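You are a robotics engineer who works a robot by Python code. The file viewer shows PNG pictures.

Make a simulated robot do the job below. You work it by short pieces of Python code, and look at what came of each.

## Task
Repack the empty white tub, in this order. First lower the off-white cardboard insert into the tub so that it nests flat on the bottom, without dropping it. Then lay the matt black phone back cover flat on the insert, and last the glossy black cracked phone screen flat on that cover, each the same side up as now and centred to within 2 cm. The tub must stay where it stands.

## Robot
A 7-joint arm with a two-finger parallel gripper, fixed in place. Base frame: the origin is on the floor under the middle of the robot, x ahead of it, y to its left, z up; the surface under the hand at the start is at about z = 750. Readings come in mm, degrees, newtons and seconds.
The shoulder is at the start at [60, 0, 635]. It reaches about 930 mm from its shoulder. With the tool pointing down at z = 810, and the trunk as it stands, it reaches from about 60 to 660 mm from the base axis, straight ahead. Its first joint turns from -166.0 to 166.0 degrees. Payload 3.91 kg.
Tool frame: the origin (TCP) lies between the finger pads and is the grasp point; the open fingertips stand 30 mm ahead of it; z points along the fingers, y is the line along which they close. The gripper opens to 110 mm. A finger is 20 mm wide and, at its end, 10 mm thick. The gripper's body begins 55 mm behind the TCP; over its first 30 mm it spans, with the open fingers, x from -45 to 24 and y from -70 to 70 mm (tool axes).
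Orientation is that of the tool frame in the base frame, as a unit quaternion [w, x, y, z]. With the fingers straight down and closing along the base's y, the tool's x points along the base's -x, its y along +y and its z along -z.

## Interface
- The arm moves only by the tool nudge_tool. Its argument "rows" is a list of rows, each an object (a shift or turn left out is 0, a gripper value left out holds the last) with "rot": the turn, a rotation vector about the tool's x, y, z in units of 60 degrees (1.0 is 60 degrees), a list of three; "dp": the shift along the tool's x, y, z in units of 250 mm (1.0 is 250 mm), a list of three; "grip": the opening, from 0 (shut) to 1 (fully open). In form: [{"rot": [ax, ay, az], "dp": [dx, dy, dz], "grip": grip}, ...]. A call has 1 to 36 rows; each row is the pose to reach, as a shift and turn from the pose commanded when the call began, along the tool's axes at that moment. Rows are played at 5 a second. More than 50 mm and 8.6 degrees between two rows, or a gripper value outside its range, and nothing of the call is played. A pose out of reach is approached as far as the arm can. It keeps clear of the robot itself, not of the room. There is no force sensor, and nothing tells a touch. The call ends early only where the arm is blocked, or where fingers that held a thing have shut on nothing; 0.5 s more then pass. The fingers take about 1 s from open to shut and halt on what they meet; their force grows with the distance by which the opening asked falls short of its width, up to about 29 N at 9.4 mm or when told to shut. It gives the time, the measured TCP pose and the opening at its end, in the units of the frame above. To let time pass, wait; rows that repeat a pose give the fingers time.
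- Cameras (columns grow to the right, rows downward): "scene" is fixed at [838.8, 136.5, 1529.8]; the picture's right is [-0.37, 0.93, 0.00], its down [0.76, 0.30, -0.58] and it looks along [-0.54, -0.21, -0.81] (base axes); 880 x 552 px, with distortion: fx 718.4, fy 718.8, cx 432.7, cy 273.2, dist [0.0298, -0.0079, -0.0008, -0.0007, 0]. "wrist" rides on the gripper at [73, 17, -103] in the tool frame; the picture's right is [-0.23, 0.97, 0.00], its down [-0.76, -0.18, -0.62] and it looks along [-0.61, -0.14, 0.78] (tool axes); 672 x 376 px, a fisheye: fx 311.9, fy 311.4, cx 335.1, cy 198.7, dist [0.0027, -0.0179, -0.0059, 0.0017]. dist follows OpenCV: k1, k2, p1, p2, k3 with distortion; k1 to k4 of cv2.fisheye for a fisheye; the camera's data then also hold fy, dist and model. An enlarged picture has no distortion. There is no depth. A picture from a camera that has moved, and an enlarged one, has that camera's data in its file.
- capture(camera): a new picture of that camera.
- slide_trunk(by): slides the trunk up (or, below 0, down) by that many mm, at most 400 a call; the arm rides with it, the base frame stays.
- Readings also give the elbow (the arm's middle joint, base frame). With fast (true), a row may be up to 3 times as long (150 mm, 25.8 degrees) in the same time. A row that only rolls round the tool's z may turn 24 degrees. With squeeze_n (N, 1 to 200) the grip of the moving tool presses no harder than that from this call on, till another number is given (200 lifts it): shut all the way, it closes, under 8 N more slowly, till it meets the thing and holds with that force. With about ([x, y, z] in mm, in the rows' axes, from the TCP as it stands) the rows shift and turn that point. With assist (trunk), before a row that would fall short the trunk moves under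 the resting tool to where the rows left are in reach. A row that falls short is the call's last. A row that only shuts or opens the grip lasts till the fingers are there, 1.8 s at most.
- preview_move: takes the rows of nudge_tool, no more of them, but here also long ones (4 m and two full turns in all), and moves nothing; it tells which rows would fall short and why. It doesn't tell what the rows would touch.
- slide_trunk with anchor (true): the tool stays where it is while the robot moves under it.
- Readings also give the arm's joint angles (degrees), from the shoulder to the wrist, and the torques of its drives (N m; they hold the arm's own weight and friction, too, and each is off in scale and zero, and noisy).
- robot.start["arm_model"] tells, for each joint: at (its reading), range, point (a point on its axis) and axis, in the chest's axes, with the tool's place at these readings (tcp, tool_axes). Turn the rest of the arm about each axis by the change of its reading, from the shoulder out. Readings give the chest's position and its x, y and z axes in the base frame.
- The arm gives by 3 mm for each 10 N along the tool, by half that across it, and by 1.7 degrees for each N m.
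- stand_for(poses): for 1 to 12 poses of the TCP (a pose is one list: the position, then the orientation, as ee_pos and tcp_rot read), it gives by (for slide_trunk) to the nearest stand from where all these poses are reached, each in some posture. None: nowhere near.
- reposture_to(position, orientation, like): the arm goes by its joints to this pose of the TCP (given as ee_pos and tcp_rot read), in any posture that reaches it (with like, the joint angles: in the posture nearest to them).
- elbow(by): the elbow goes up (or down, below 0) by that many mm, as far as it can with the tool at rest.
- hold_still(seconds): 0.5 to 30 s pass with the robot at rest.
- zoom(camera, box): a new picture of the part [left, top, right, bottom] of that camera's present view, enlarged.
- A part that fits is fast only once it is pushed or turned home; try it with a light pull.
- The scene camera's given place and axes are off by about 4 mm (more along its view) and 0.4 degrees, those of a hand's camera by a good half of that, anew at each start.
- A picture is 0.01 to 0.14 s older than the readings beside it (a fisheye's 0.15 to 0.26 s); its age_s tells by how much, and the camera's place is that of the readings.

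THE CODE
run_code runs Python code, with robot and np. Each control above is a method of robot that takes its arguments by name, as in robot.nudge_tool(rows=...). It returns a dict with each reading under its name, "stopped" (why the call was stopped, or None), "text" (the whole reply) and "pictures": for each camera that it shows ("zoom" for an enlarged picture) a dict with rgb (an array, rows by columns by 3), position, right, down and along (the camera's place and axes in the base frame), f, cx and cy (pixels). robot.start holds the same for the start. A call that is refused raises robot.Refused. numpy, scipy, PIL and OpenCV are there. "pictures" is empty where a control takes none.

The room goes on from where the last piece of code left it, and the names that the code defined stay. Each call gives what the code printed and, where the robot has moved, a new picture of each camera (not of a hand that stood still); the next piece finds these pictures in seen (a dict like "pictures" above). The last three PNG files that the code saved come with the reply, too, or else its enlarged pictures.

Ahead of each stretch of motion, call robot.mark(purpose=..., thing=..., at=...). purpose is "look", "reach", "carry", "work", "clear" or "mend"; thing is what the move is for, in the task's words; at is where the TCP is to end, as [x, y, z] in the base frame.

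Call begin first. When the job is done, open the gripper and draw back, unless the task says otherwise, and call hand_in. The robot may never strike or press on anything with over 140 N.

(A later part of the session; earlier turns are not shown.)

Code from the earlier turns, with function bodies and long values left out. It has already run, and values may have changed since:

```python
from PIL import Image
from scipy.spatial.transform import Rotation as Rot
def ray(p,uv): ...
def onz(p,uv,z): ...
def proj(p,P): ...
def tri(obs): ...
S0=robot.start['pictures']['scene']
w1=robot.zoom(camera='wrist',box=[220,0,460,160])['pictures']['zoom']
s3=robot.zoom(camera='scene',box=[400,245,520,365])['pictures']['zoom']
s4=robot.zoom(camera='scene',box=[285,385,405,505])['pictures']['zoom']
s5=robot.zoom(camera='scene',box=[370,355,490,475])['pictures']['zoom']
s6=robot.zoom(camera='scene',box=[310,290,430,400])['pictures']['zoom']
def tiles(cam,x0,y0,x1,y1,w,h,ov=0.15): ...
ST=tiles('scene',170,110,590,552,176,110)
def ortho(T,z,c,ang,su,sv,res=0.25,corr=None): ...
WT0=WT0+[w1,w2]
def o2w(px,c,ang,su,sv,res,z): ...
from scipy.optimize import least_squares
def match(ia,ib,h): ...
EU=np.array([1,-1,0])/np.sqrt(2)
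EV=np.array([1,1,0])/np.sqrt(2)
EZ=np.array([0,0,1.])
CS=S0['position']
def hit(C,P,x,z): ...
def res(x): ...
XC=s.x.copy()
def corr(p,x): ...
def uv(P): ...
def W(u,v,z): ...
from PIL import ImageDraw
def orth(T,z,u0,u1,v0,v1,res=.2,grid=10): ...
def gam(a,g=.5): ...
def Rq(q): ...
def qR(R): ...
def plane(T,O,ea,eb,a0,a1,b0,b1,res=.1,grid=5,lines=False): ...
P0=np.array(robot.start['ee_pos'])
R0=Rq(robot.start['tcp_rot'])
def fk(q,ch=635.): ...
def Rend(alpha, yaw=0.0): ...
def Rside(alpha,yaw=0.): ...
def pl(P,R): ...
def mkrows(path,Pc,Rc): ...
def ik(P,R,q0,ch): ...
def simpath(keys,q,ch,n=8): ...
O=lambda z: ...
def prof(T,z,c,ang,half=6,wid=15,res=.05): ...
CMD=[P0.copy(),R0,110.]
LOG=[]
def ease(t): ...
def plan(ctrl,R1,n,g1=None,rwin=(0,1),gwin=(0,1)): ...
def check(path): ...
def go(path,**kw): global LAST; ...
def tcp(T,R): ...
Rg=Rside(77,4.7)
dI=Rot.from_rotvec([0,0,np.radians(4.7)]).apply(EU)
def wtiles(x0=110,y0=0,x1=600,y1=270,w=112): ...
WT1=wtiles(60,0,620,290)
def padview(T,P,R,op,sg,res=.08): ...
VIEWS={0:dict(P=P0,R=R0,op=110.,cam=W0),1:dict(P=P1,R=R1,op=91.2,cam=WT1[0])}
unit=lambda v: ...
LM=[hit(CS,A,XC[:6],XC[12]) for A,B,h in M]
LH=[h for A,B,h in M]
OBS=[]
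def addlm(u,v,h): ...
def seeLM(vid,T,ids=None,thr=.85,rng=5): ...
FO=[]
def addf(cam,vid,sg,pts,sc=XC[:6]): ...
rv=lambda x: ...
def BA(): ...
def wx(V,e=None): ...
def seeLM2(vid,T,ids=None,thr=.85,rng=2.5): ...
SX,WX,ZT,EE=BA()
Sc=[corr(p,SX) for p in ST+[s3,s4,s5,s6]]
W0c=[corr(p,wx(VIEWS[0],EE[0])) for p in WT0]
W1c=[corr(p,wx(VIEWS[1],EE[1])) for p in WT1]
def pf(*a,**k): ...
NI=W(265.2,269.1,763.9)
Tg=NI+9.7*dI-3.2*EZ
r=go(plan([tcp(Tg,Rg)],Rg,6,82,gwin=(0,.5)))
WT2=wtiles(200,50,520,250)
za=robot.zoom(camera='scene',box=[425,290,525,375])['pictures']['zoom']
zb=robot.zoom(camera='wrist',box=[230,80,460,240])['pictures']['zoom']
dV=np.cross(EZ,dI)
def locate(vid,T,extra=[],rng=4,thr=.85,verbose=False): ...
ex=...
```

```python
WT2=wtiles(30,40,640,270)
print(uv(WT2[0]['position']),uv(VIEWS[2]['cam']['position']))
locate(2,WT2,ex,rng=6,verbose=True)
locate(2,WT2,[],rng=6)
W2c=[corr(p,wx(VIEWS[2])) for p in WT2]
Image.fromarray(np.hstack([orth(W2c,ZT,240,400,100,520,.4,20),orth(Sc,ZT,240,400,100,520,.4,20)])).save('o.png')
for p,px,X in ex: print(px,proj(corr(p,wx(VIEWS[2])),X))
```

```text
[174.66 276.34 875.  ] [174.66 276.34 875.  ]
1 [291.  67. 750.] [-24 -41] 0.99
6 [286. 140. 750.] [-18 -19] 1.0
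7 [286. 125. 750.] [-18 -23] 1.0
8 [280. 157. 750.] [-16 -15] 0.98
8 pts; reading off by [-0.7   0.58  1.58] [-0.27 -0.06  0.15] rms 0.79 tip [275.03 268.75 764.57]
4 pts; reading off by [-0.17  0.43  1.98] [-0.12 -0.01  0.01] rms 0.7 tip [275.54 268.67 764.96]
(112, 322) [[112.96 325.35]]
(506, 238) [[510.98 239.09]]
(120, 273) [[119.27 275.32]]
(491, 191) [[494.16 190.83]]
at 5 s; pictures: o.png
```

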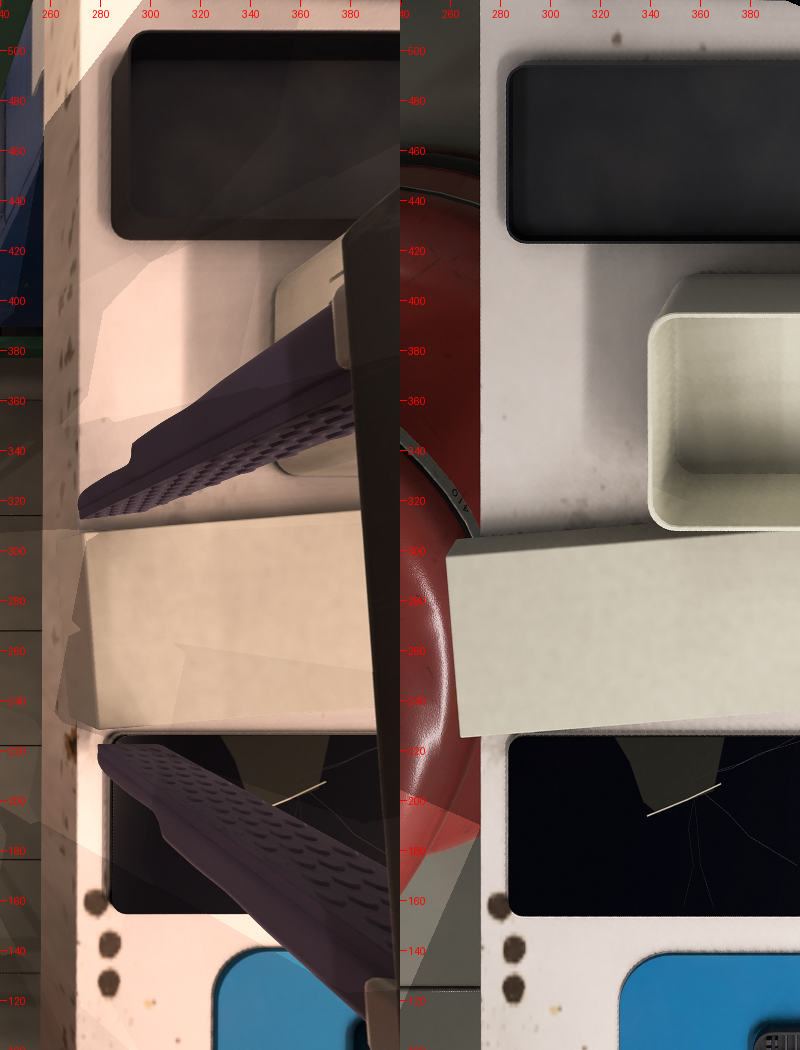

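```python
def still(vid,box=(30,40,640,270),wait=True):
    global LAST
    r=robot.hold_still(seconds=.5) if wait else LAST
    P=np.array(r['ee_pos']);R=Rq(r['tcp_rot'])
    print('t',r['time'],'tip',uv(P+R.apply([0,0,30])),'err',uv(P-CMD[0]),uv(np.degrees((R*CMD[1].inv()).as_rotvec())),'open',r['opening'],r['joint angles'],r['chest position'])
    T=wtiles(*box);VIEWS[vid]=dict(P=P,R=R,op=r['opening'],cam=T[0]);print('age',T[0]['age_s'],'cam in tool',R.inv().apply(T[0]['position']-P));return T
WT2=still(2)
locate(2,WT2,[],rng=6,verbose=True)
```

```text
t 5.6 tip [275.77 268.36 763.29] err [ 0.84 -1.63  2.57] [ 0.18 -0.13  0.06] open 82.1 [10.5, -15.9, 12.2, 114.2, -5.5, 71.5, 43.1] [-0.3, 0.8, 634.7]
age 0.185 cam in tool [  72.05   16.67 -101.7 ]
1 [291.  67. 750.] [ -4 -25] 1.0
2 [294.  18. 750.] [ -6 -35] 0.99
6 [286. 140. 750.] [ -1 -14] 1.0
7 [286. 125. 750.] [ -2 -16] 1.0
8 [280. 157. 750.] [  0 -11] 0.98
5 pts; reading off by [-0.98  0.04  1.07] [-0.11 -0.   -0.01] rms 0.45 tip [274.8  268.35 764.35]
at 6 s; pictures: scene, wrist, 152_zoom.png, 153_zoom.png, 154_zoom.png
```

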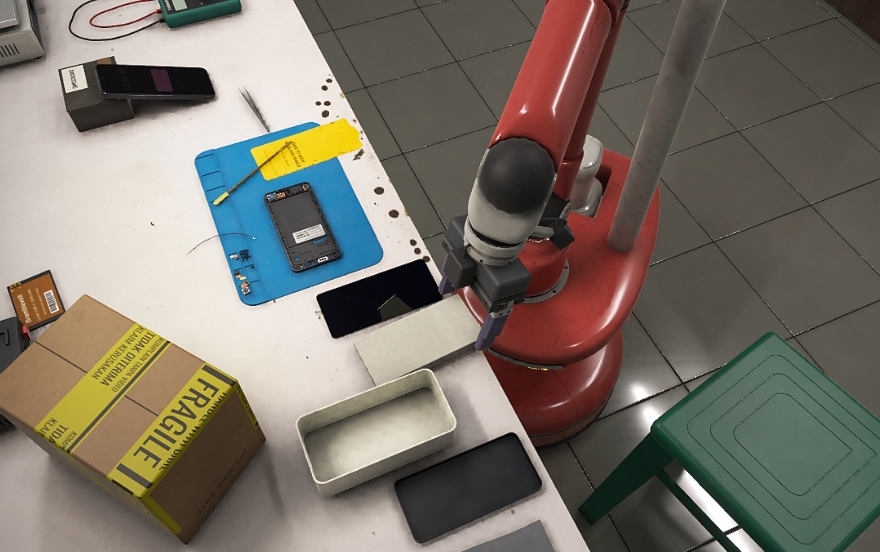

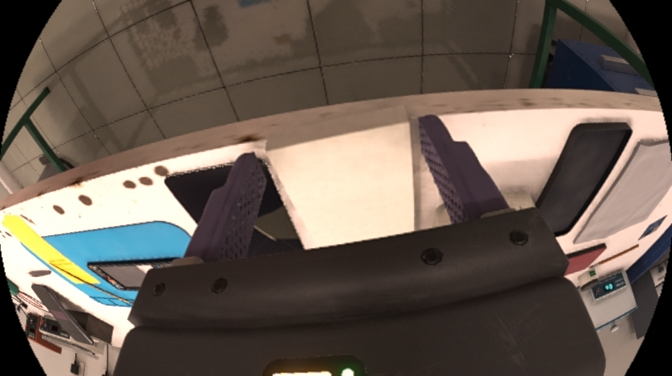

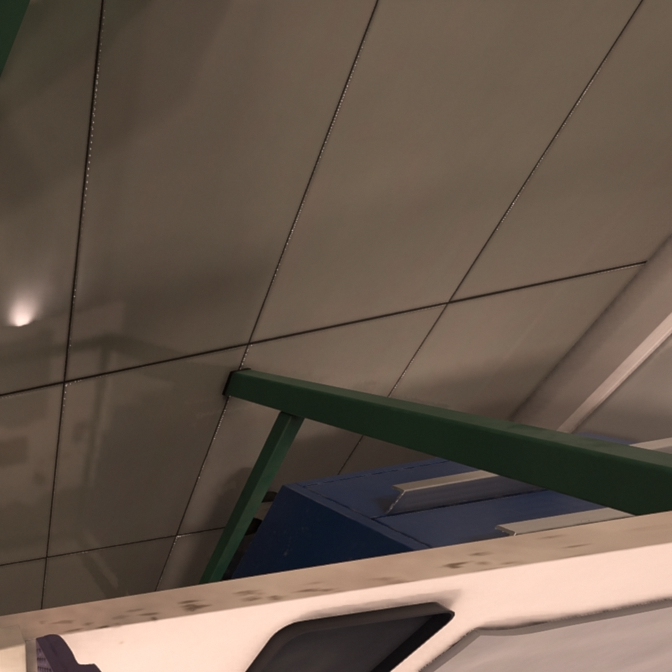

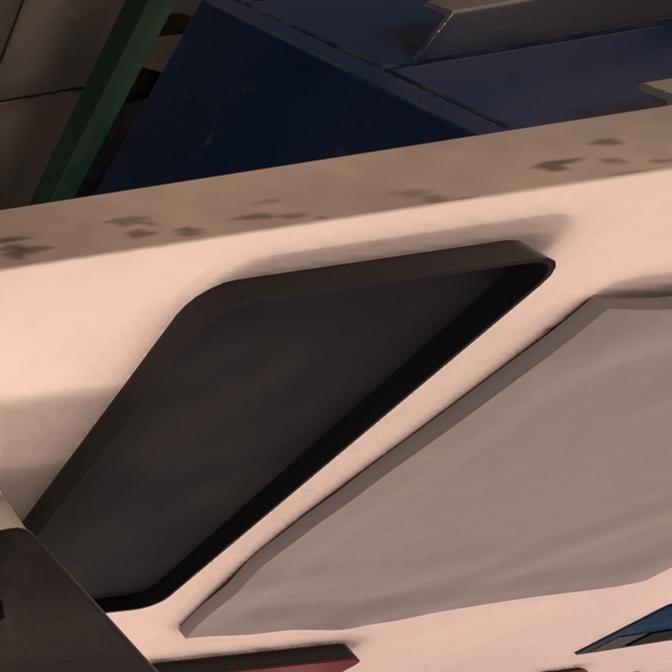

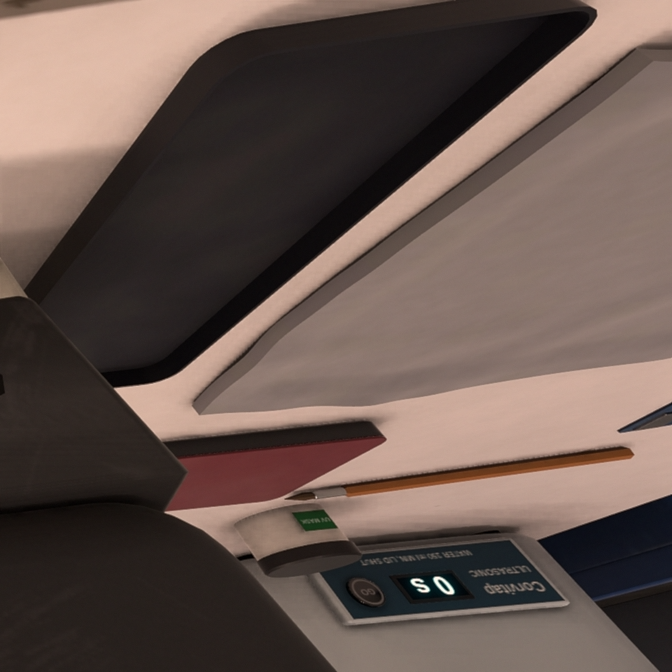

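```python
def Rcam(p): return Rot.from_matrix(np.stack([p['right'],p['down'],p['along']],1))
for k,V in VIEWS.items():
    print(k,V['R'].inv().apply(V['cam']['position']-V['P']),np.degrees((V['R'].inv()*Rcam(V['cam'])).as_rotvec()))
for r in LOG:
    for c,p in r['pictures'].items():
        if c=='wrist': print(Rq(r['tcp_rot']).inv().apply(p['position']-r['ee_pos']))
ST2=tiles('scene',400,240,546,370,146,92)
V=VIEWS[2]
ims=[padview(WT2,V['P'],V['R'],V['op'],-1),padview(WT2,V['P'],V['R'],V['op'],1),padview([corr(p,XC[:6]) for p in ST2],V['P'],V['R'],V['op'],-1)]
Image.fromarray(np.hstack(ims)).save('o.png')
zb=robot.zoom(camera='wrist',box=[230,80,460,240])['pictures']['zoom'];Image.fromarray(zb['rgb']).save('b.png')
```

```text
0 [  72.79   16.39 -103.48] [-27.45 -34.48  98.73]
1 [  72.68   17.28 -103.2 ] [-27.47 -34.54  98.73]
2 [  72.05   16.67 -101.7 ] [-27.55 -34.42  98.8 ]
at 6 s; pictures: o.png, b.png
```

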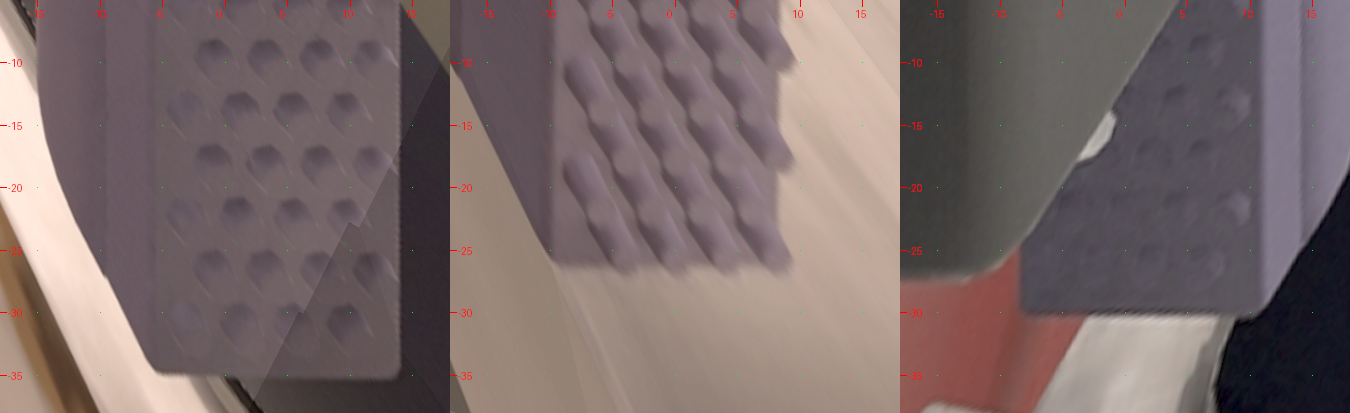

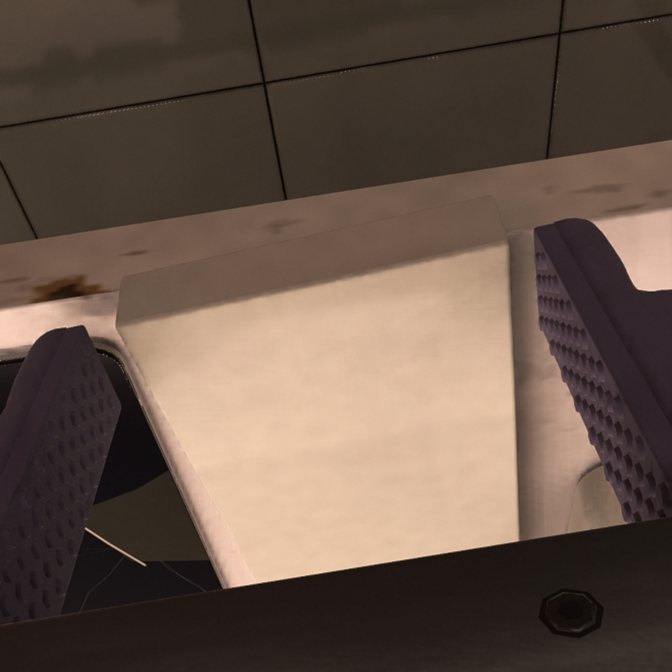

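```python
EE.pop(2,None)
seeLM2(2,WT2,rng=5)
addf('W',2,-1,[(-5.6,-35.0),(14.0,-35.3)]);addf('W',2,1,[(-9.7,-26.2),(8.2,-26.2)]);addf('S',2,-1,[(-8.5,-30.2),(11.0,-30.2)])
RCT=rv([-27.49,-34.48,98.75]);PCT=np.array([72.7,16.8,-102.8])
# free 3D points: (camera, key, nominal ray)
PO=[]
for key,px in(('nl',(116,327)),('nr',(509,243))): PO.append((2,key,ray(zb,px)[0]))
PO+=[('S','nl',ray(s3,(430,221))[0]),('S','nr',ray(s3,(559,415))[0]),(0,'nl',ray(w1,(428,165))[0]),(0,'nr',ray(w1,(576,263))[0])]
def BA2(sp=.6,sc=.6):
    ids=sorted(k for k in VIEWS if any(o[0]==k for o in OBS));nv=len(ids);keys=sorted({k for _,k,_ in PO});nk=len(keys)
    RC={k:Rcam(VIEWS[k]['cam']) for k in ids}
    def unpack(x): return x[:6],x[6:12],x[12],x[13:15],{k:x[15+8*j:23+8*j] for j,k in enumerate(ids)},dict(zip(keys,x[15+8*nv:15+8*nv+3*nk].reshape(-1,3))),x[15+8*nv+3*nk:].reshape(-1,2)
    def f(x):
        sx,w,z,fg,E,K,Lm=unpack(x);r=[];cams={'S':(CS+sx[:3],rv(sx[3:6]).as_matrix())};tool={}
        for k in ids:
            V=VIEWS[k];e=E[k];P=V['P']+e[:3];R=rv(e[3:6])*V['R'];tool[k]=(P,R)
            cams[k]=(P+R.apply(PCT+w[:3]),(R*rv(w[3:])*RCT*RC[k].inv()).as_matrix())
            m=1.5 if k==1 else 1
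            r+=list(e/[sp*m,sp*m,sp*m,.07,.07,.07,.5,.3])+list((P+R.apply(PCT)-V['cam']['position'])/sc/m)+list(np.degrees((R*RCT*RC[k].inv()).as_rotvec())/.07)
        for c,i,d in OBS: C,R=cams[c];r+=list(np.cross(R@d,np.r_[Lm[i],z]-C)/.15)
        for c,k,d in PO: C,R=cams[c];r+=list(np.cross(R@d,K[k]-C)/.25)
        for c,k,sg,s_,d in FO:
            e=E[k];C,R=cams['S' if c=='S' else k];X=tool[k][0]+tool[k][1].apply([s_*fg[0],sg*(VIEWS[k]['op']+e[6])/2+e[7],fg[1]])
            r+=list(np.cross(R@d,X-C)/.15)
        r+=[sx[:3]@S0['right']/2.5,sx[:3]@S0['down']/2.5,sx[:3]@S0['along']/5]+list(sx[3:6]/.25)+list(w[:3]/2)+list(w[3:]/.16)+[(fg[0]-9.7)/.3,(fg[1]-29.8)/.4]
        r+=list(((Lm-np.array(LM)[:,:2])/50).ravel());return np.array(r)
    s=least_squares(f,np.r_[SX,WX,750,9.7,29.8,np.zeros(8*nv),np.tile(NI,nk),np.array(LM)[:,:2].ravel()],loss='soft_l1',f_scale=2)
    sx,w,z,fg,E,K,Lm=unpack(s.x)
    print('scene',sx,'wrist',w,'z',round(z,2),'finger',fg,'rms',np.sqrt(np.mean(s.fun**2)).round(2),np.abs(s.fun).max().round(1))
    for k in ids:
        V=VIEWS[k];P=V['P']+E[k][:3];R=rv(E[k][3:6])*V['R'];print(k,uv(E[k][:3]),E[k][3:],'cam off',uv(P+R.apply(PCT)-V['cam']['position']),'tip',uv(P+R.apply([0,0,30])))
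    for k in K: print(k,uv(K[k]))
    return sx,w,z,E
SX,WX,ZT,EE=BA2()
```

```text
1 [291.  67. 750.] [ -4 -25] 1.0
2 [294.  18. 750.] [ -6 -35] 0.99
6 [286. 140. 750.] [ -1 -14] 1.0
7 [286. 125. 750.] [ -2 -16] 1.0
8 [280. 157. 750.] [  0 -11] 0.98
scene [-0.63 -0.24 -5.18 -0.21 -0.16  0.06] wrist [ 2.82 -0.76 -2.45  0.02 -0.08  0.07] z 750.76 finger [ 9.65 29.91] rms 0.55 2.7
0 [-0.29 -0.05 -0.27] [ 0.    0.02 -0.02  0.64  0.07] cam off [-0.49  0.35 -0.92] tip [338.21 229.61 954.13]
1 [ 0.73 -0.01  0.78] [ 0.01 -0.04  0.02  0.84 -0.06] cam off [ 0.8  -0.57  0.36] tip [275.46 269.88 799.13]
2 [ 0.5  -0.11 -0.05] [-0.03  0.01 -0.    0.64  0.09] cam off [-0.41  0.    0.85] tip [276.28 268.23 763.24]
nl [268.49 233.2  764.81]
nr [262.76 304.02 765.03]
at 6 s; pictures: none, as the robot has not moved
```

```python
CMD[0]=tcp(W(276.3,268.2,763.2),Rg)
Pg=tcp(W(275.3,269.4,761.4),Rg)
r=go([(Pg,Rg,None),(Pg,Rg,0),(Pg,Rg,0)],squeeze_n=18)
zb=robot.zoom(camera='wrist',box=[230,80,460,240])['pictures']['zoom']
za=robot.zoom(camera='scene',box=[425,280,525,365])['pictures']['zoom']
```

```text
stopped None t 7.0 tcp uv [268.42 269.97 788.9 ] tip uv [275.29 270.59 759.7 ] err [-0.16  1.13 -1.73] rot err [ 0.13 -0.29  0.01] open 69.5
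[10.4, -15.8, 12.6, 114.4, -5.7, 71.2, 43.7] [0.31, -5.27, -0.11, -8.64, -0.09, -0.27, 0.01] [-0.3, 0.8, 634.7]
at 7 s; pictures: scene, wrist, 160_zoom.png, 161_zoom.png
```

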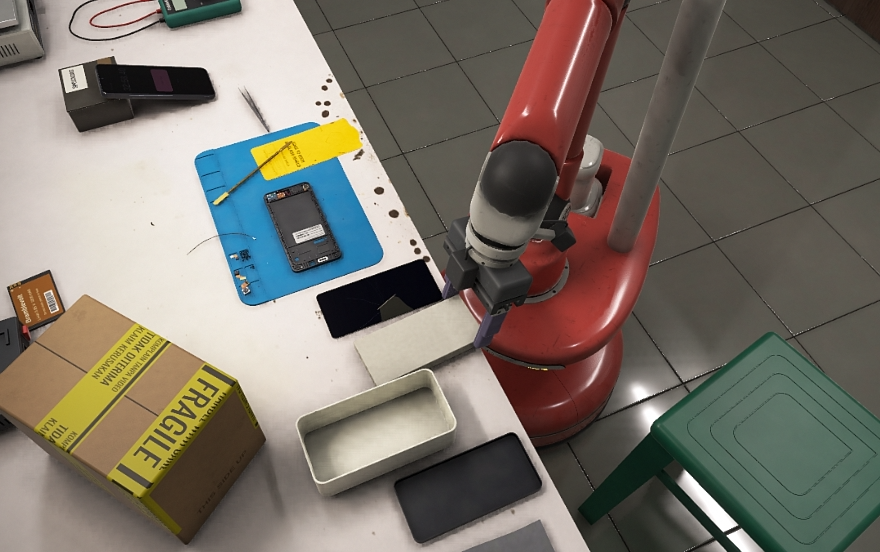

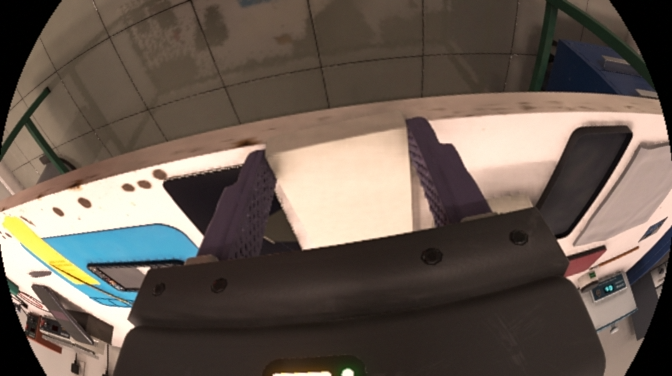

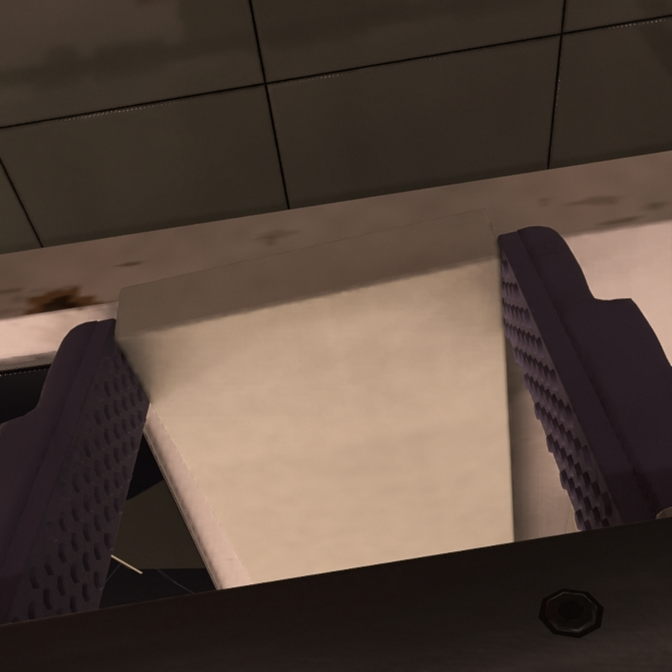

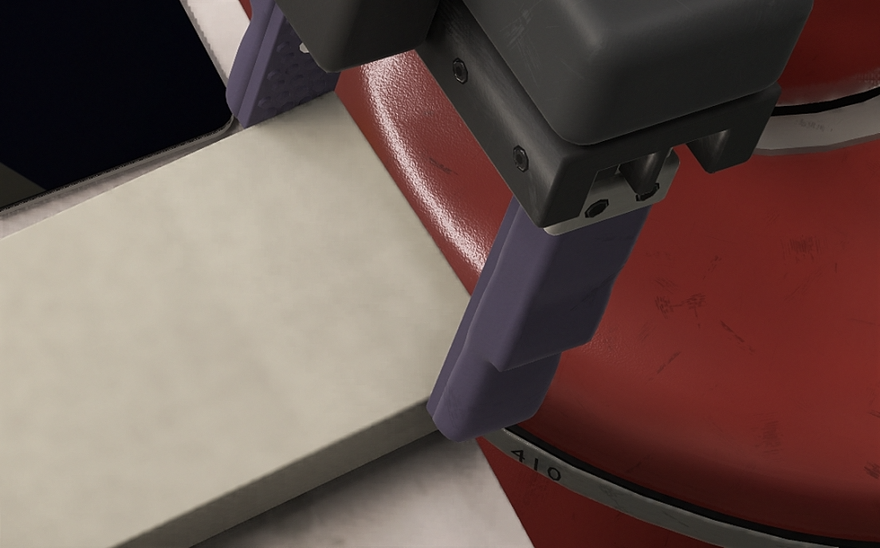

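```python
def wset(T,P,R):
    m=(R*rv(WX[3:])*RCT).as_matrix();C=P+R.apply(PCT+WX[:3])
    return [dict(p,position=C,right=m[:,0],down=m[:,1],along=m[:,2]) for p in T]
def fused(r,p):
    P=np.array(r['ee_pos']);R=Rq(r['tcp_rot']);R2=Rcam(p)*RCT.inv();R=Rot.concatenate([R,R2]).mean()
    return .6*P+.4*(p['position']-R.apply(PCT)),R
Sc=[corr(p,SX) for p in ST+[s3,s4,s5,s6]]
LMX=[(hit(CS,CS+d,SX,ZT),LH[i]) for c,i,d in OBS if c=='S' and LH[i]>5]
LMT=[ortho(Sc,ZT,X,-45,24,24,.1) for X,h in LMX]
def locate(r,T,extra=[],rng=4,thr=.85):
    P,R=fused(r,T[0]);Tc=wset(T,P,R);ob=[];C=Tc[0]['position']
    for (X,h),ia in zip(LMX,LMT):
        ib=ortho(Tc,ZT,X,-45,h*.2+2*rng,h*.2+2*rng,.1)
        dd,mx=match(ia,ib,h);B=X+dd[0]*.1*EU-dd[1]*.1*EV
        if mx>thr and np.abs(dd).max()<rng*10-2: ob.append((X,unit(B-C)))
    for p,px,X in extra: ob.append((X,ray(wset([p],P,R)[0],px)[0]))
    print('fused tip',uv(P+R.apply([0,0,30])))
    if not ob: return P,R
    def f(e):
        Q=rv(e[3:]);C2=P+e[:3]+Q.apply(C-P)
        return np.r_[np.concatenate([np.cross(Q.apply(d),X-C2)/.2 for X,d in ob]),e[:3]/.6,e[3:]/.06]
    s=least_squares(f,np.zeros(6),loss='soft_l1',f_scale=2);e=s.x;P=P+e[:3];R=rv(e[3:])*R
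    print(len(ob),'pts rms',np.sqrt(np.mean(s.fun**2)).round(2),'vision tip',uv(P+R.apply([0,0,30])));return P,R
WT3=wtiles(30,40,640,270);P3,R3=locate(LAST,WT3)
S3=[corr(p,SX) for p in tiles('scene',345,280,500,395,146,92)]
for n,T in(('S',S3),('W',wset(WT3,P3,R3))):
    print(n,'ins near',pf(T,764.9,(265.65,269.75),4.7,3))
    print(n,'ins far',pf(T,764.9,(411.55,281.75),4.7,3))
    print(n,'ins +v',pf(T,764.9,(300.2,308),94.7,4,8),pf(T,764.9,(350.03,312.1),94.7,4,8))
    print(n,'ins -v',pf(T,764.9,(342.45,240.5),94.7,4),pf(T,764.9,(392.28,244.6),94.7,4))
W0c=wset(WT0,P0+EE[0][:3],rv(EE[0][3:6])*R0)
ZR=ZT+44.15
for n,T in(('S',Sc),('W0',W0c)):
    print(n,'tub near 348',pf(T,ZR,(348,348),0,4,6),'far 510',pf(T,ZR,(510,360),0,4))
    print(n,'tub 331 a',pf(T,ZR,(370,331),90,4,8),pf(T,ZR,(470,331),90,4))
    print(n,'tub 411 a',pf(T,ZR,(380,411),90,4),pf(T,ZR,(460,411),90,4))
print('floor',pf(Sc,ZT+2,(430,331),90,4),pf(W0c,ZT+2,(430,410),90,4))
Image.fromarray(orth(S3,764.9,250,430,225,325,.25)).save('o.png')
```

```text
fused tip [274.83 270.51 760.33]
5 pts rms 0.57 vision tip [275.01 270.01 761.49]
S ins near [(-2.5, -4.3), (-0.4, 19.3)]
S ins far [(-0.95, 2.1), (-0.05, -12.7), (2.0, 7.4)]
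S ins +v [(-1.35, -14.8)] [(-1.5, -15.0), (1.7, 15.3), (3.6, -2.8)]
S ins -v [(-3.6, 4.8), (-1.15, 1.2), (-0.05, 6.5), (0.4, -1.9)] [(-3.75, 0.3), (-0.9, 0.4), (-0.35, -0.8), (-0.05, 0.5), (0.35, -1.7)]
W ins near [(-0.65, 2.5), (0.35, 9.8)]
W ins far [(-1.35, -0.4), (-0.55, -0.4), (0.2, -0.4), (1.3, -0.4), (2.45, -0.4)]
W ins +v [(-1.05, -25.7)] [(-1.1, -22.1)]
W ins -v [(-2.7, 0.5), (-1.1, 0.5), (-0.6, 0.4), (-0.15, -2.7), (0.5, -1.9)] [(-3.45, 0.0), (-3.0, 0.1), (-2.25, 0.1), (-1.6, 0.1), (-1.3, 0.1), (-0.85, 0.0), (0.0, 0.1), (0.8, 0.1), (1.55, 0.1), (2.15, 0.1), (2.75, 0.1), (2.9, 0.1), (3.35, 0.1)]
S tub near 348 [(0.0, 16.4), (1.15, -4.0), (1.65, -10.3)] far 510 [(-2.75, 16.4), (-1.65, 7.6), (-1.3, 9.2), (-0.1, -13.5)]
S tub 331 a [(-3.7, -11.3), (-2.0, 56.6), (-0.65, -18.7), (-0.05, -14.6)] [(-1.95, 9.0), (-0.6, -20.4), (0.05, -16.2)]
S tub 411 a [(-1.85, 13.6), (-0.5, -21.3), (0.1, -27.7)] [(-0.45, -22.9), (0.15, -19.8)]
W0 tub near 348 [(-3.65, 2.5), (0.0, 9.7), (1.6, -14.6)] far 510 [(-1.9, 6.9), (-1.2, 4.5), (0.0, -21.8)]
W0 tub 331 a [(-2.35, 9.1), (-0.45, -14.7)] [(-0.2, -30.2)]
W0 tub 411 a [(-2.25, 5.2), (-0.05, -26.6)] [(-2.35, 2.7), (-0.35, -7.0)]
floor [(-0.1, -7.8)] [(-0.75, -7.4), (2.5, 1.2)]
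at 7 s; pictures: o.png
```

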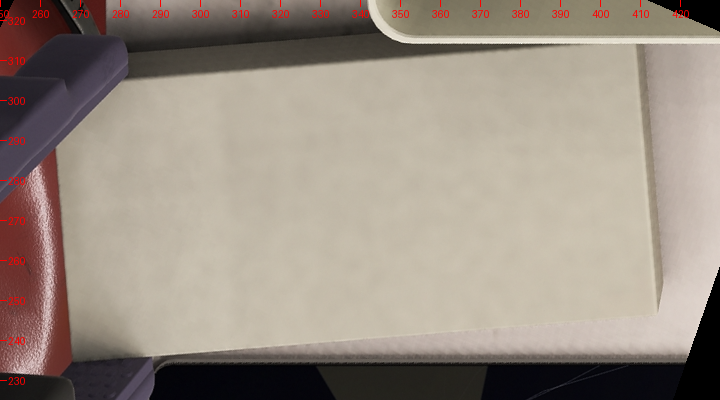

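```python
for n,T in(('S0',Sc),('S3',S3)):
    print(n,'ins near',pf(T,764.9,(265.65,269.75),4.7,3),'far',pf(T,764.9,(411.55,281.75),4.7,3))
    print(n,'ins +v',pf(T,764.9,(300.2,308),94.7,10,8))
    print(n,'ins -v',pf(T,764.9,(342.45,240.5),94.7,4),pf(T,764.9,(392.28,244.6),94.7,4))
def st(a): 
    a=a.astype(float);return np.clip((a-110)*2,0,255).astype(np.uint8)
Image.fromarray(np.vstack([st(plane(T,W(265.6,268.6,764.9),dI,dV,-10,160,-45,50,.16,10,True)) for T in (Sc,S3)])).save('o.png')
```

```text
S0 ins near [(-2.75, -6.2), (-0.2, 32.0)] far [(0.2, -13.9), (0.85, -2.6), (2.25, 9.5)]
S0 ins +v [(-0.95, -15.9), (5.55, -4.9)]
S0 ins -v [(-3.65, 4.2), (-2.9, 3.0), (-1.25, 10.6), (-0.7, -1.9)] [(-2.3, 0.4), (-1.6, -0.5), (-1.2, 1.7), (-0.75, -1.2)]
S3 ins near [(-2.5, -4.3), (-0.4, 19.3)] far [(-0.95, 2.1), (-0.05, -12.7), (2.0, 7.4)]
S3 ins +v [(-1.35, -14.8), (5.3, -9.7)]
S3 ins -v [(-3.6, 4.8), (-1.15, 1.2), (-0.05, 6.5), (0.4, -1.9)] [(-3.75, 0.3), (-0.9, 0.4), (-0.35, -0.8), (-0.05, 0.5), (0.35, -1.7)]
at 7 s; pictures: o.png
```

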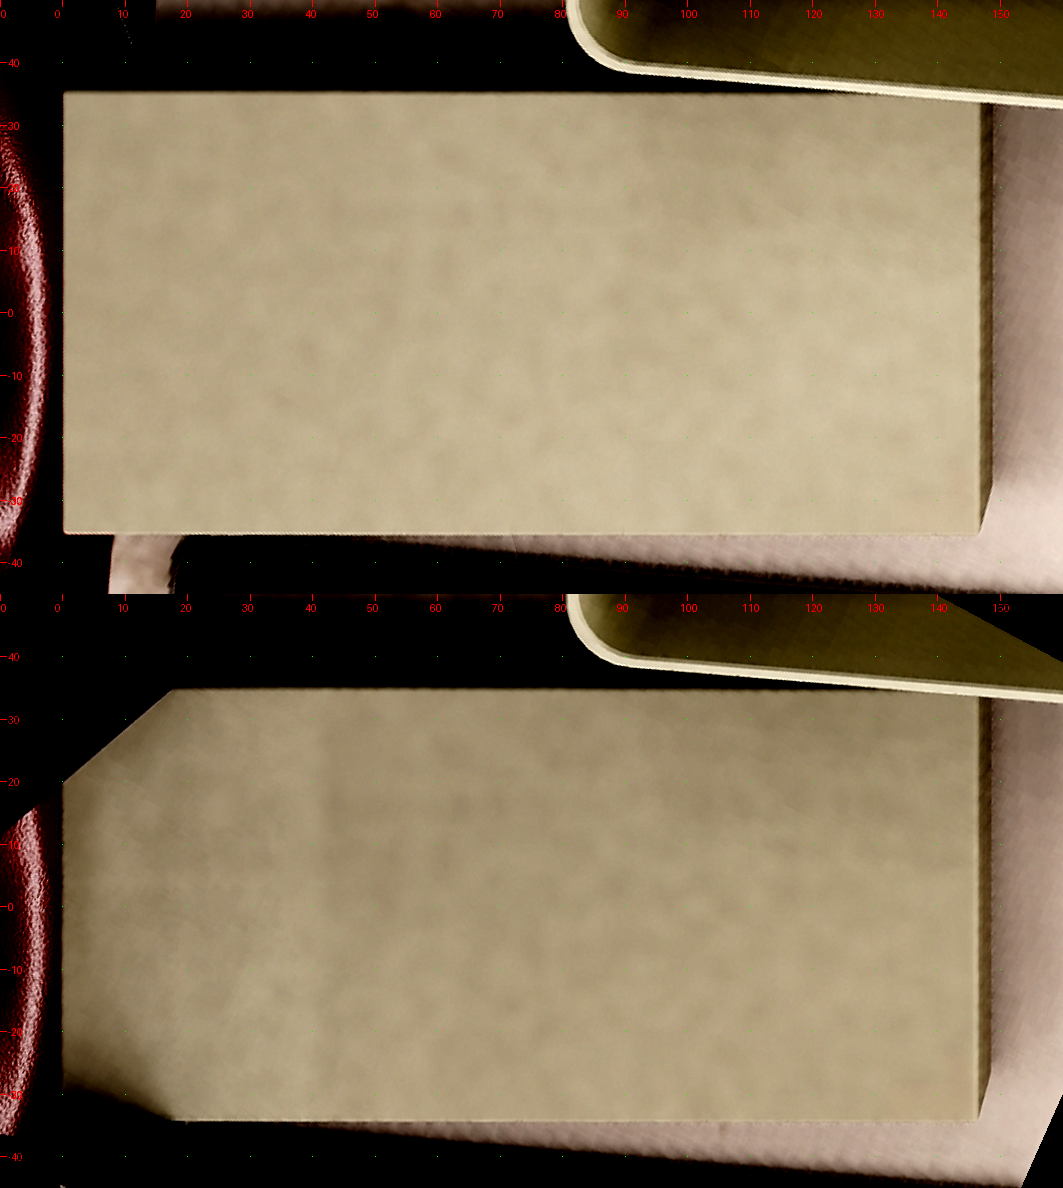

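```python
N3=W(265.4,269.05,764.9);T3=W(275.0,270.0,761.2);P3=tcp(T3,R3)
def boxpts(N,d,dv,L,Wd,H):
    return np.array([N+a*d+b*dv-c*EZ for a in np.linspace(0,L,30) for b in np.linspace(-Wd/2,Wd/2,15) for c in (0,H)])
INS=R3.inv().apply(boxpts(N3,dI,dV,146.8,71,14)-P3)
def tubdist(X):
    q=uv(X);a=np.abs(q[:,:2]-[429,370])-[70,30]
    sd=np.linalg.norm(np.maximum(a,0),axis=1)+np.minimum(a.max(1),0)-10
    return np.hypot(np.maximum(np.abs(sd)-1,0),np.maximum(q[:,2]-ZR,0))
def clear(path,pts): print([round(float(tubdist(P+R.apply(pts)).min())) for P,R,g in path])
CMD[0]=tcp(W(275.2,269.7,761.2),Rg);CMD[2]=0
Ra=Rside(84,0);Pa=tcp(W(364.5,370,830),Ra)
path=plan([CMD[0]+[0,0,30],CMD[0]+[0,0,80],Pa+[0,0,12],Pa],Ra,14,rwin=(.35,1))
clear(path,INS);check(path)
```

```text
[13, 13, 13, 13, 19, 28, 32, 31, 29, 25, 21, 16, 11, 8]
max step 23.0 1.4476888005771238
every row is in reach
at 7 s; pictures: scene, wrist
```

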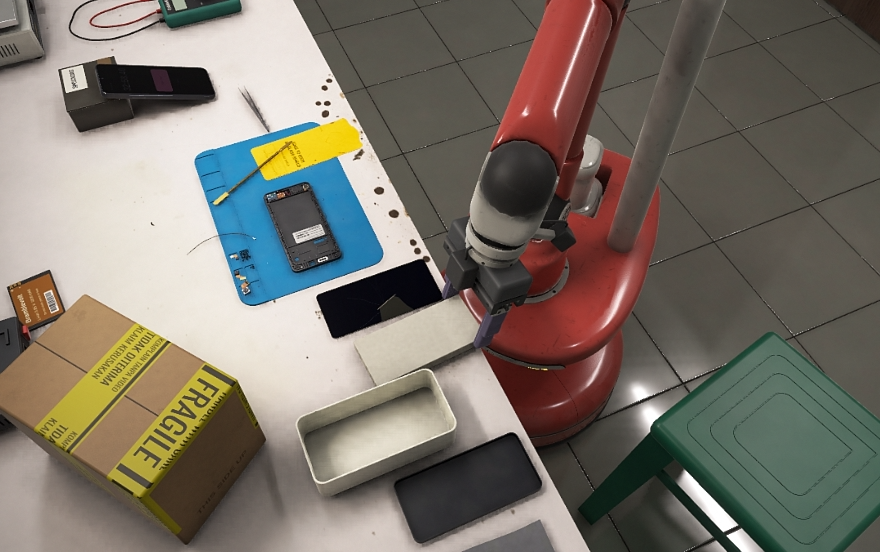

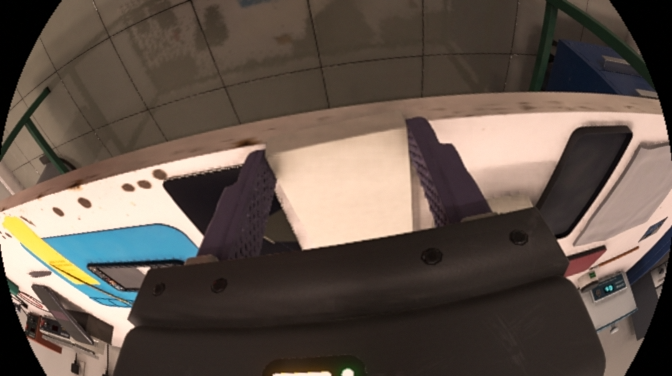

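```python
Rf=Rside(91.3,0);Pf=tcp(W(369,370,795.4),Rf)
robot.mark(purpose='carry',thing='off-white cardboard insert',at=[float(x) for x in Pf])
r=go(plan([CMD[0]+[0,0,30]],Rg,5))
S4=[corr(p,SX) for p in tiles('scene',345,270,500,390,146,92)]
P4=np.array(r['ee_pos']);dz=P4[2]-P3[2];print(dz)
print('+v',pf(S4,764.9+dz,(300.2,308),94.7,10,8),pf(S4,764.9+dz,(389.9,315.4),94.7,10,8))
Image.fromarray(plane(S4,W(265.6,268.6,764.9+dz),dI,dV,-10,160,-45,60,.2,10,True)).save('o.png')
```

```text
stopped None t 8.4 tcp uv [267.5  268.63 818.3 ] tip uv [274.37 269.25 789.1 ] err [-0.98 -0.52 -2.13] rot err [ 0.13 -0.29  0.01] open 69.5
[10.4, -15.8, 12.4, 109.7, -5.6, 75.9, 42.9] [0.28, -4.23, 0.16, -8.94, -0.15, -0.16, 0.05] [-0.3, 0.8, 634.7]
27.903590776253964
+v [(-1.4, -14.4)] [(-1.5, -16.0), (5.4, -6.2)]
at 8 s; pictures: scene, wrist, o.png
```

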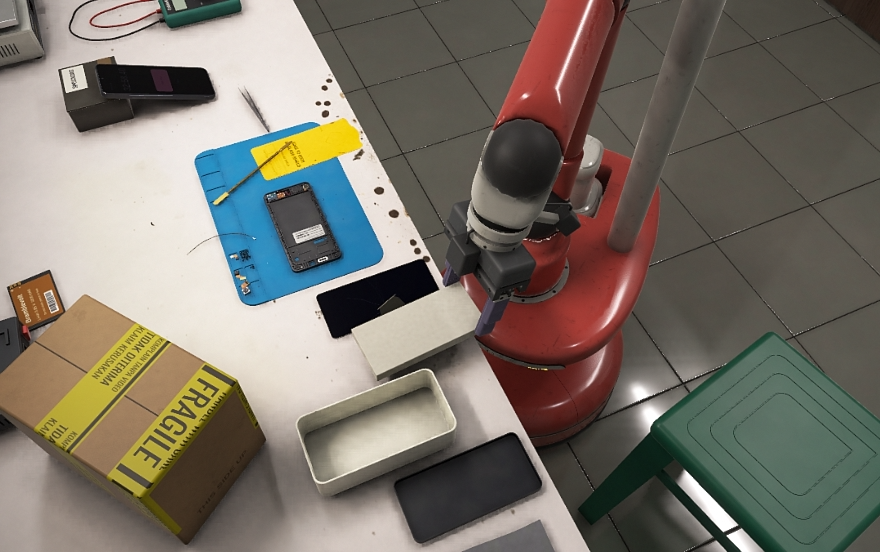

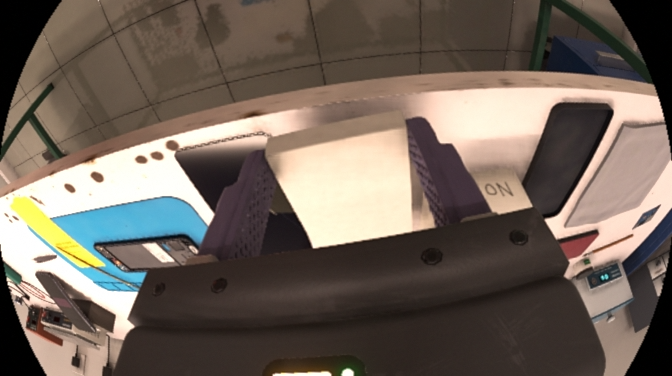

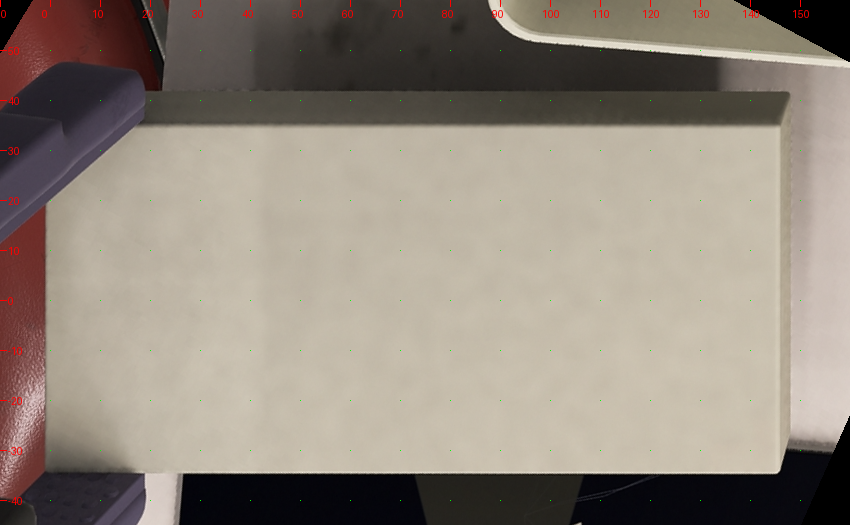

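```python
path=plan([CMD[0]+[0,0,50],Pa+[0,0,10],Pa],Ra,11,rwin=(.2,1));path.append(path[-1])
clear(path,INS)
r=go(path)
WT5=wtiles(30,0,640,270);P5,R5=locate(r,WT5)
S5=[corr(p,SX) for p in tiles('scene',280,345,480,500,146,92)]
def overlay(p,pts,col=(255,0,0)):
    im=Image.fromarray(p['rgb']);d=ImageDraw.Draw(im)
    for x,y in proj(p,pts): d.ellipse([x-1.5,y-1.5,x+1.5,y+1.5],fill=col)
    return im
IC=R3.inv().apply(np.array([N3+a*dI+b*dV-c*EZ for a in(0,146.8) for b in(-34.7,34.7) for c in (0,14)])-P3)
print(uv(P5+R5.apply(IC)))
za=corr(robot.zoom(camera='scene',box=[270,350,490,500])['pictures']['zoom'],SX)
overlay(za,P5+R5.apply(IC)).save('a.png')
zb=wset([robot.zoom(camera='wrist',box=[220,50,470,260])['pictures']['zoom']],P5,R5)[0]
overlay(zb,np.vstack([P5+R5.apply(IC),[W(349,v,ZR) for v in range(340,401,10)],[W(u,v,ZR) for u in range(360,480,10) for v in (330,410)]])).save('b.png')
```

```text
[13, 12, 15, 24, 29, 28, 25, 21, 16, 11, 8, 8]
stopped None t 11.1 tcp uv [361.19 370.38 857.3 ] tip uv [364.34 370.46 827.47] err [-0.17  0.38 -2.54] rot err [ 0.13 -0.02  0.15] open 69.5
[9.2, 9.6, 14.2, 76.4, -6.8, 90.2, 49.4] [0.16, -13.77, 1.05, -8.48, -0.01, -0.18, 0.04] [1.7, 1.6, 634.6]
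fused tip [364.77 370.33 827.81]
9 pts rms 0.45 vision tip [364.43 369.85 827.93]
[[355.34 334.98 832.78]
 [353.59 334.99 818.89]
 [355.3  404.38 832.85]
 [353.55 404.39 818.96]
 [500.98 335.08 814.34]
 [499.22 335.1  800.45]
 [500.94 404.48 814.42]
 [499.18 404.5  800.53]]
at 11 s; pictures: scene, wrist, a.png, b.png
```

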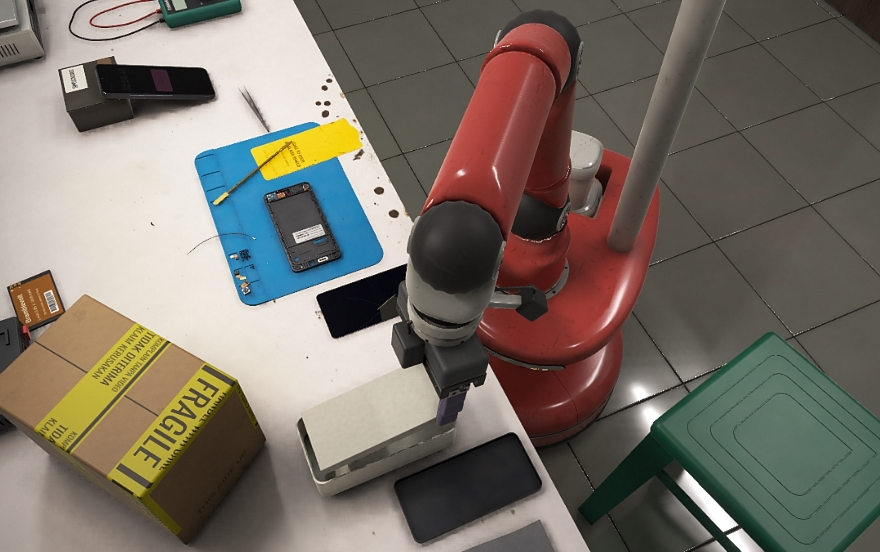

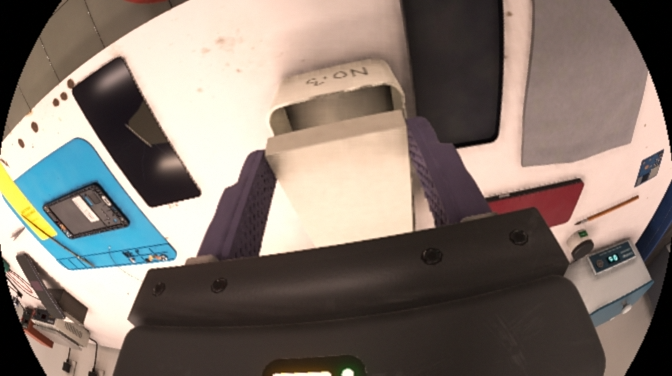

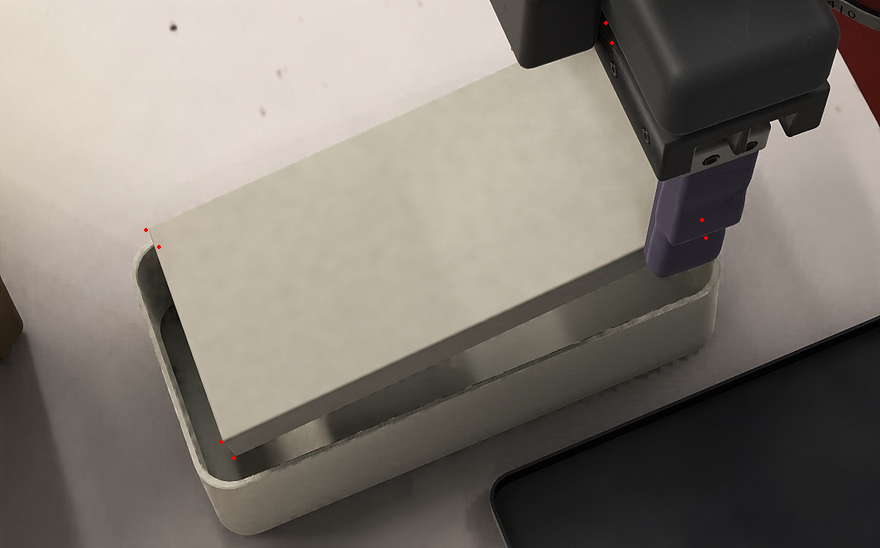

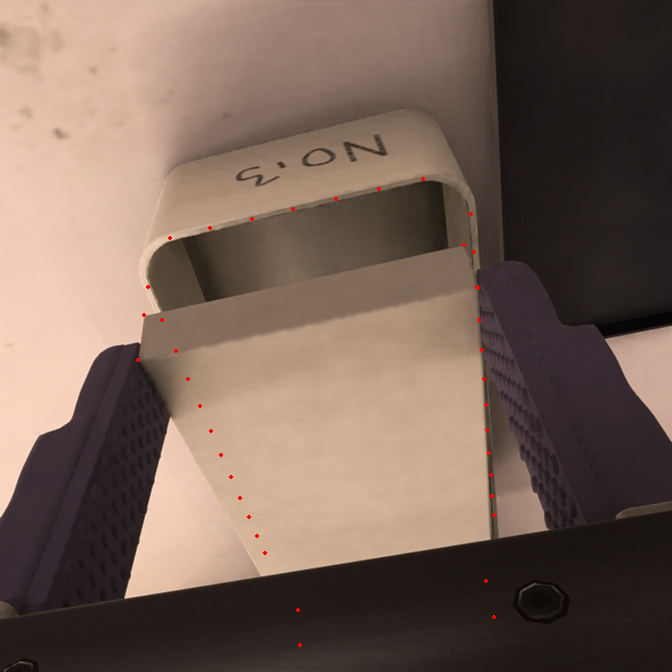

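```python
CMD[0]=tcp(W(364.4,370,827.8),Ra)
Rf=Rside(91,0);Pf=tcp(W(369.4,370.1,795.5),Rf)
print(uv(Pf+(Rf*Ra.inv()*R5).apply(IC)))
path=plan([Pf],Rf,9,rwin=(0,.7));path.append(path[-1])
clear(path,INS)
r=go(path)
WT6=wtiles(30,0,640,270);P6,R6=locate(r,WT6)
print(uv(P6+R6.apply(IC)))
za=corr(robot.zoom(camera='scene',box=[270,350,490,500])['pictures']['zoom'],SX)
RIM=np.array([W(u,v,ZR) for v in range(340,401,10) for u in (349,509)]+[W(u,v,ZR) for u in range(360,500,10) for v in (330,410)])
overlay(za,np.vstack([P6+R6.apply(IC),RIM])).save('a.png')
zb=wset([robot.zoom(camera='wrist',box=[220,50,470,260])['pictures']['zoom']],P6,R6)[0]
overlay(zb,np.vstack([P6+R6.apply(IC),RIM])).save('b.png')
```

```text
[[361.01 335.25 801.41]
 [357.58 335.27 787.84]
 [360.98 404.65 801.49]
 [357.55 404.67 787.92]
 [503.32 335.36 765.37]
 [499.88 335.37 751.79]
 [503.29 404.76 765.45]
 [499.85 404.77 751.87]]
[5, 3, 3, 3, 3, 3, 3, 2, 2, 2]
stopped None t 13.1 tcp uv [370.38 369.96 826.2 ] tip uv [369.99 370.12 796.2 ] err [ 0.46 -0.14  0.7 ] rot err [ 0.31 -0.25 -0.39] open 69.5
[11.2, 12.7, 13.5, 77.2, -2.1, 90.6, 47.4] [-0.26, -14.19, 1.25, -8.9, 0.01, 0.04, 0.07] [1.8, 1.5, 634.6]
fused tip [370.18 370.38 796.33]
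6 pts rms 0.71 vision tip [369.51 368.9  797.54]
[[360.8  334.08 803.33]
 [357.39 334.16 789.75]
 [361.31 403.48 803.63]
 [357.9  403.56 790.05]
 [503.17 333.19 767.56]
 [499.76 333.28 753.98]
 [503.68 402.59 767.85]
 [500.27 402.67 754.27]]
at 13 s; pictures: scene, wrist, a.png, b.png
```

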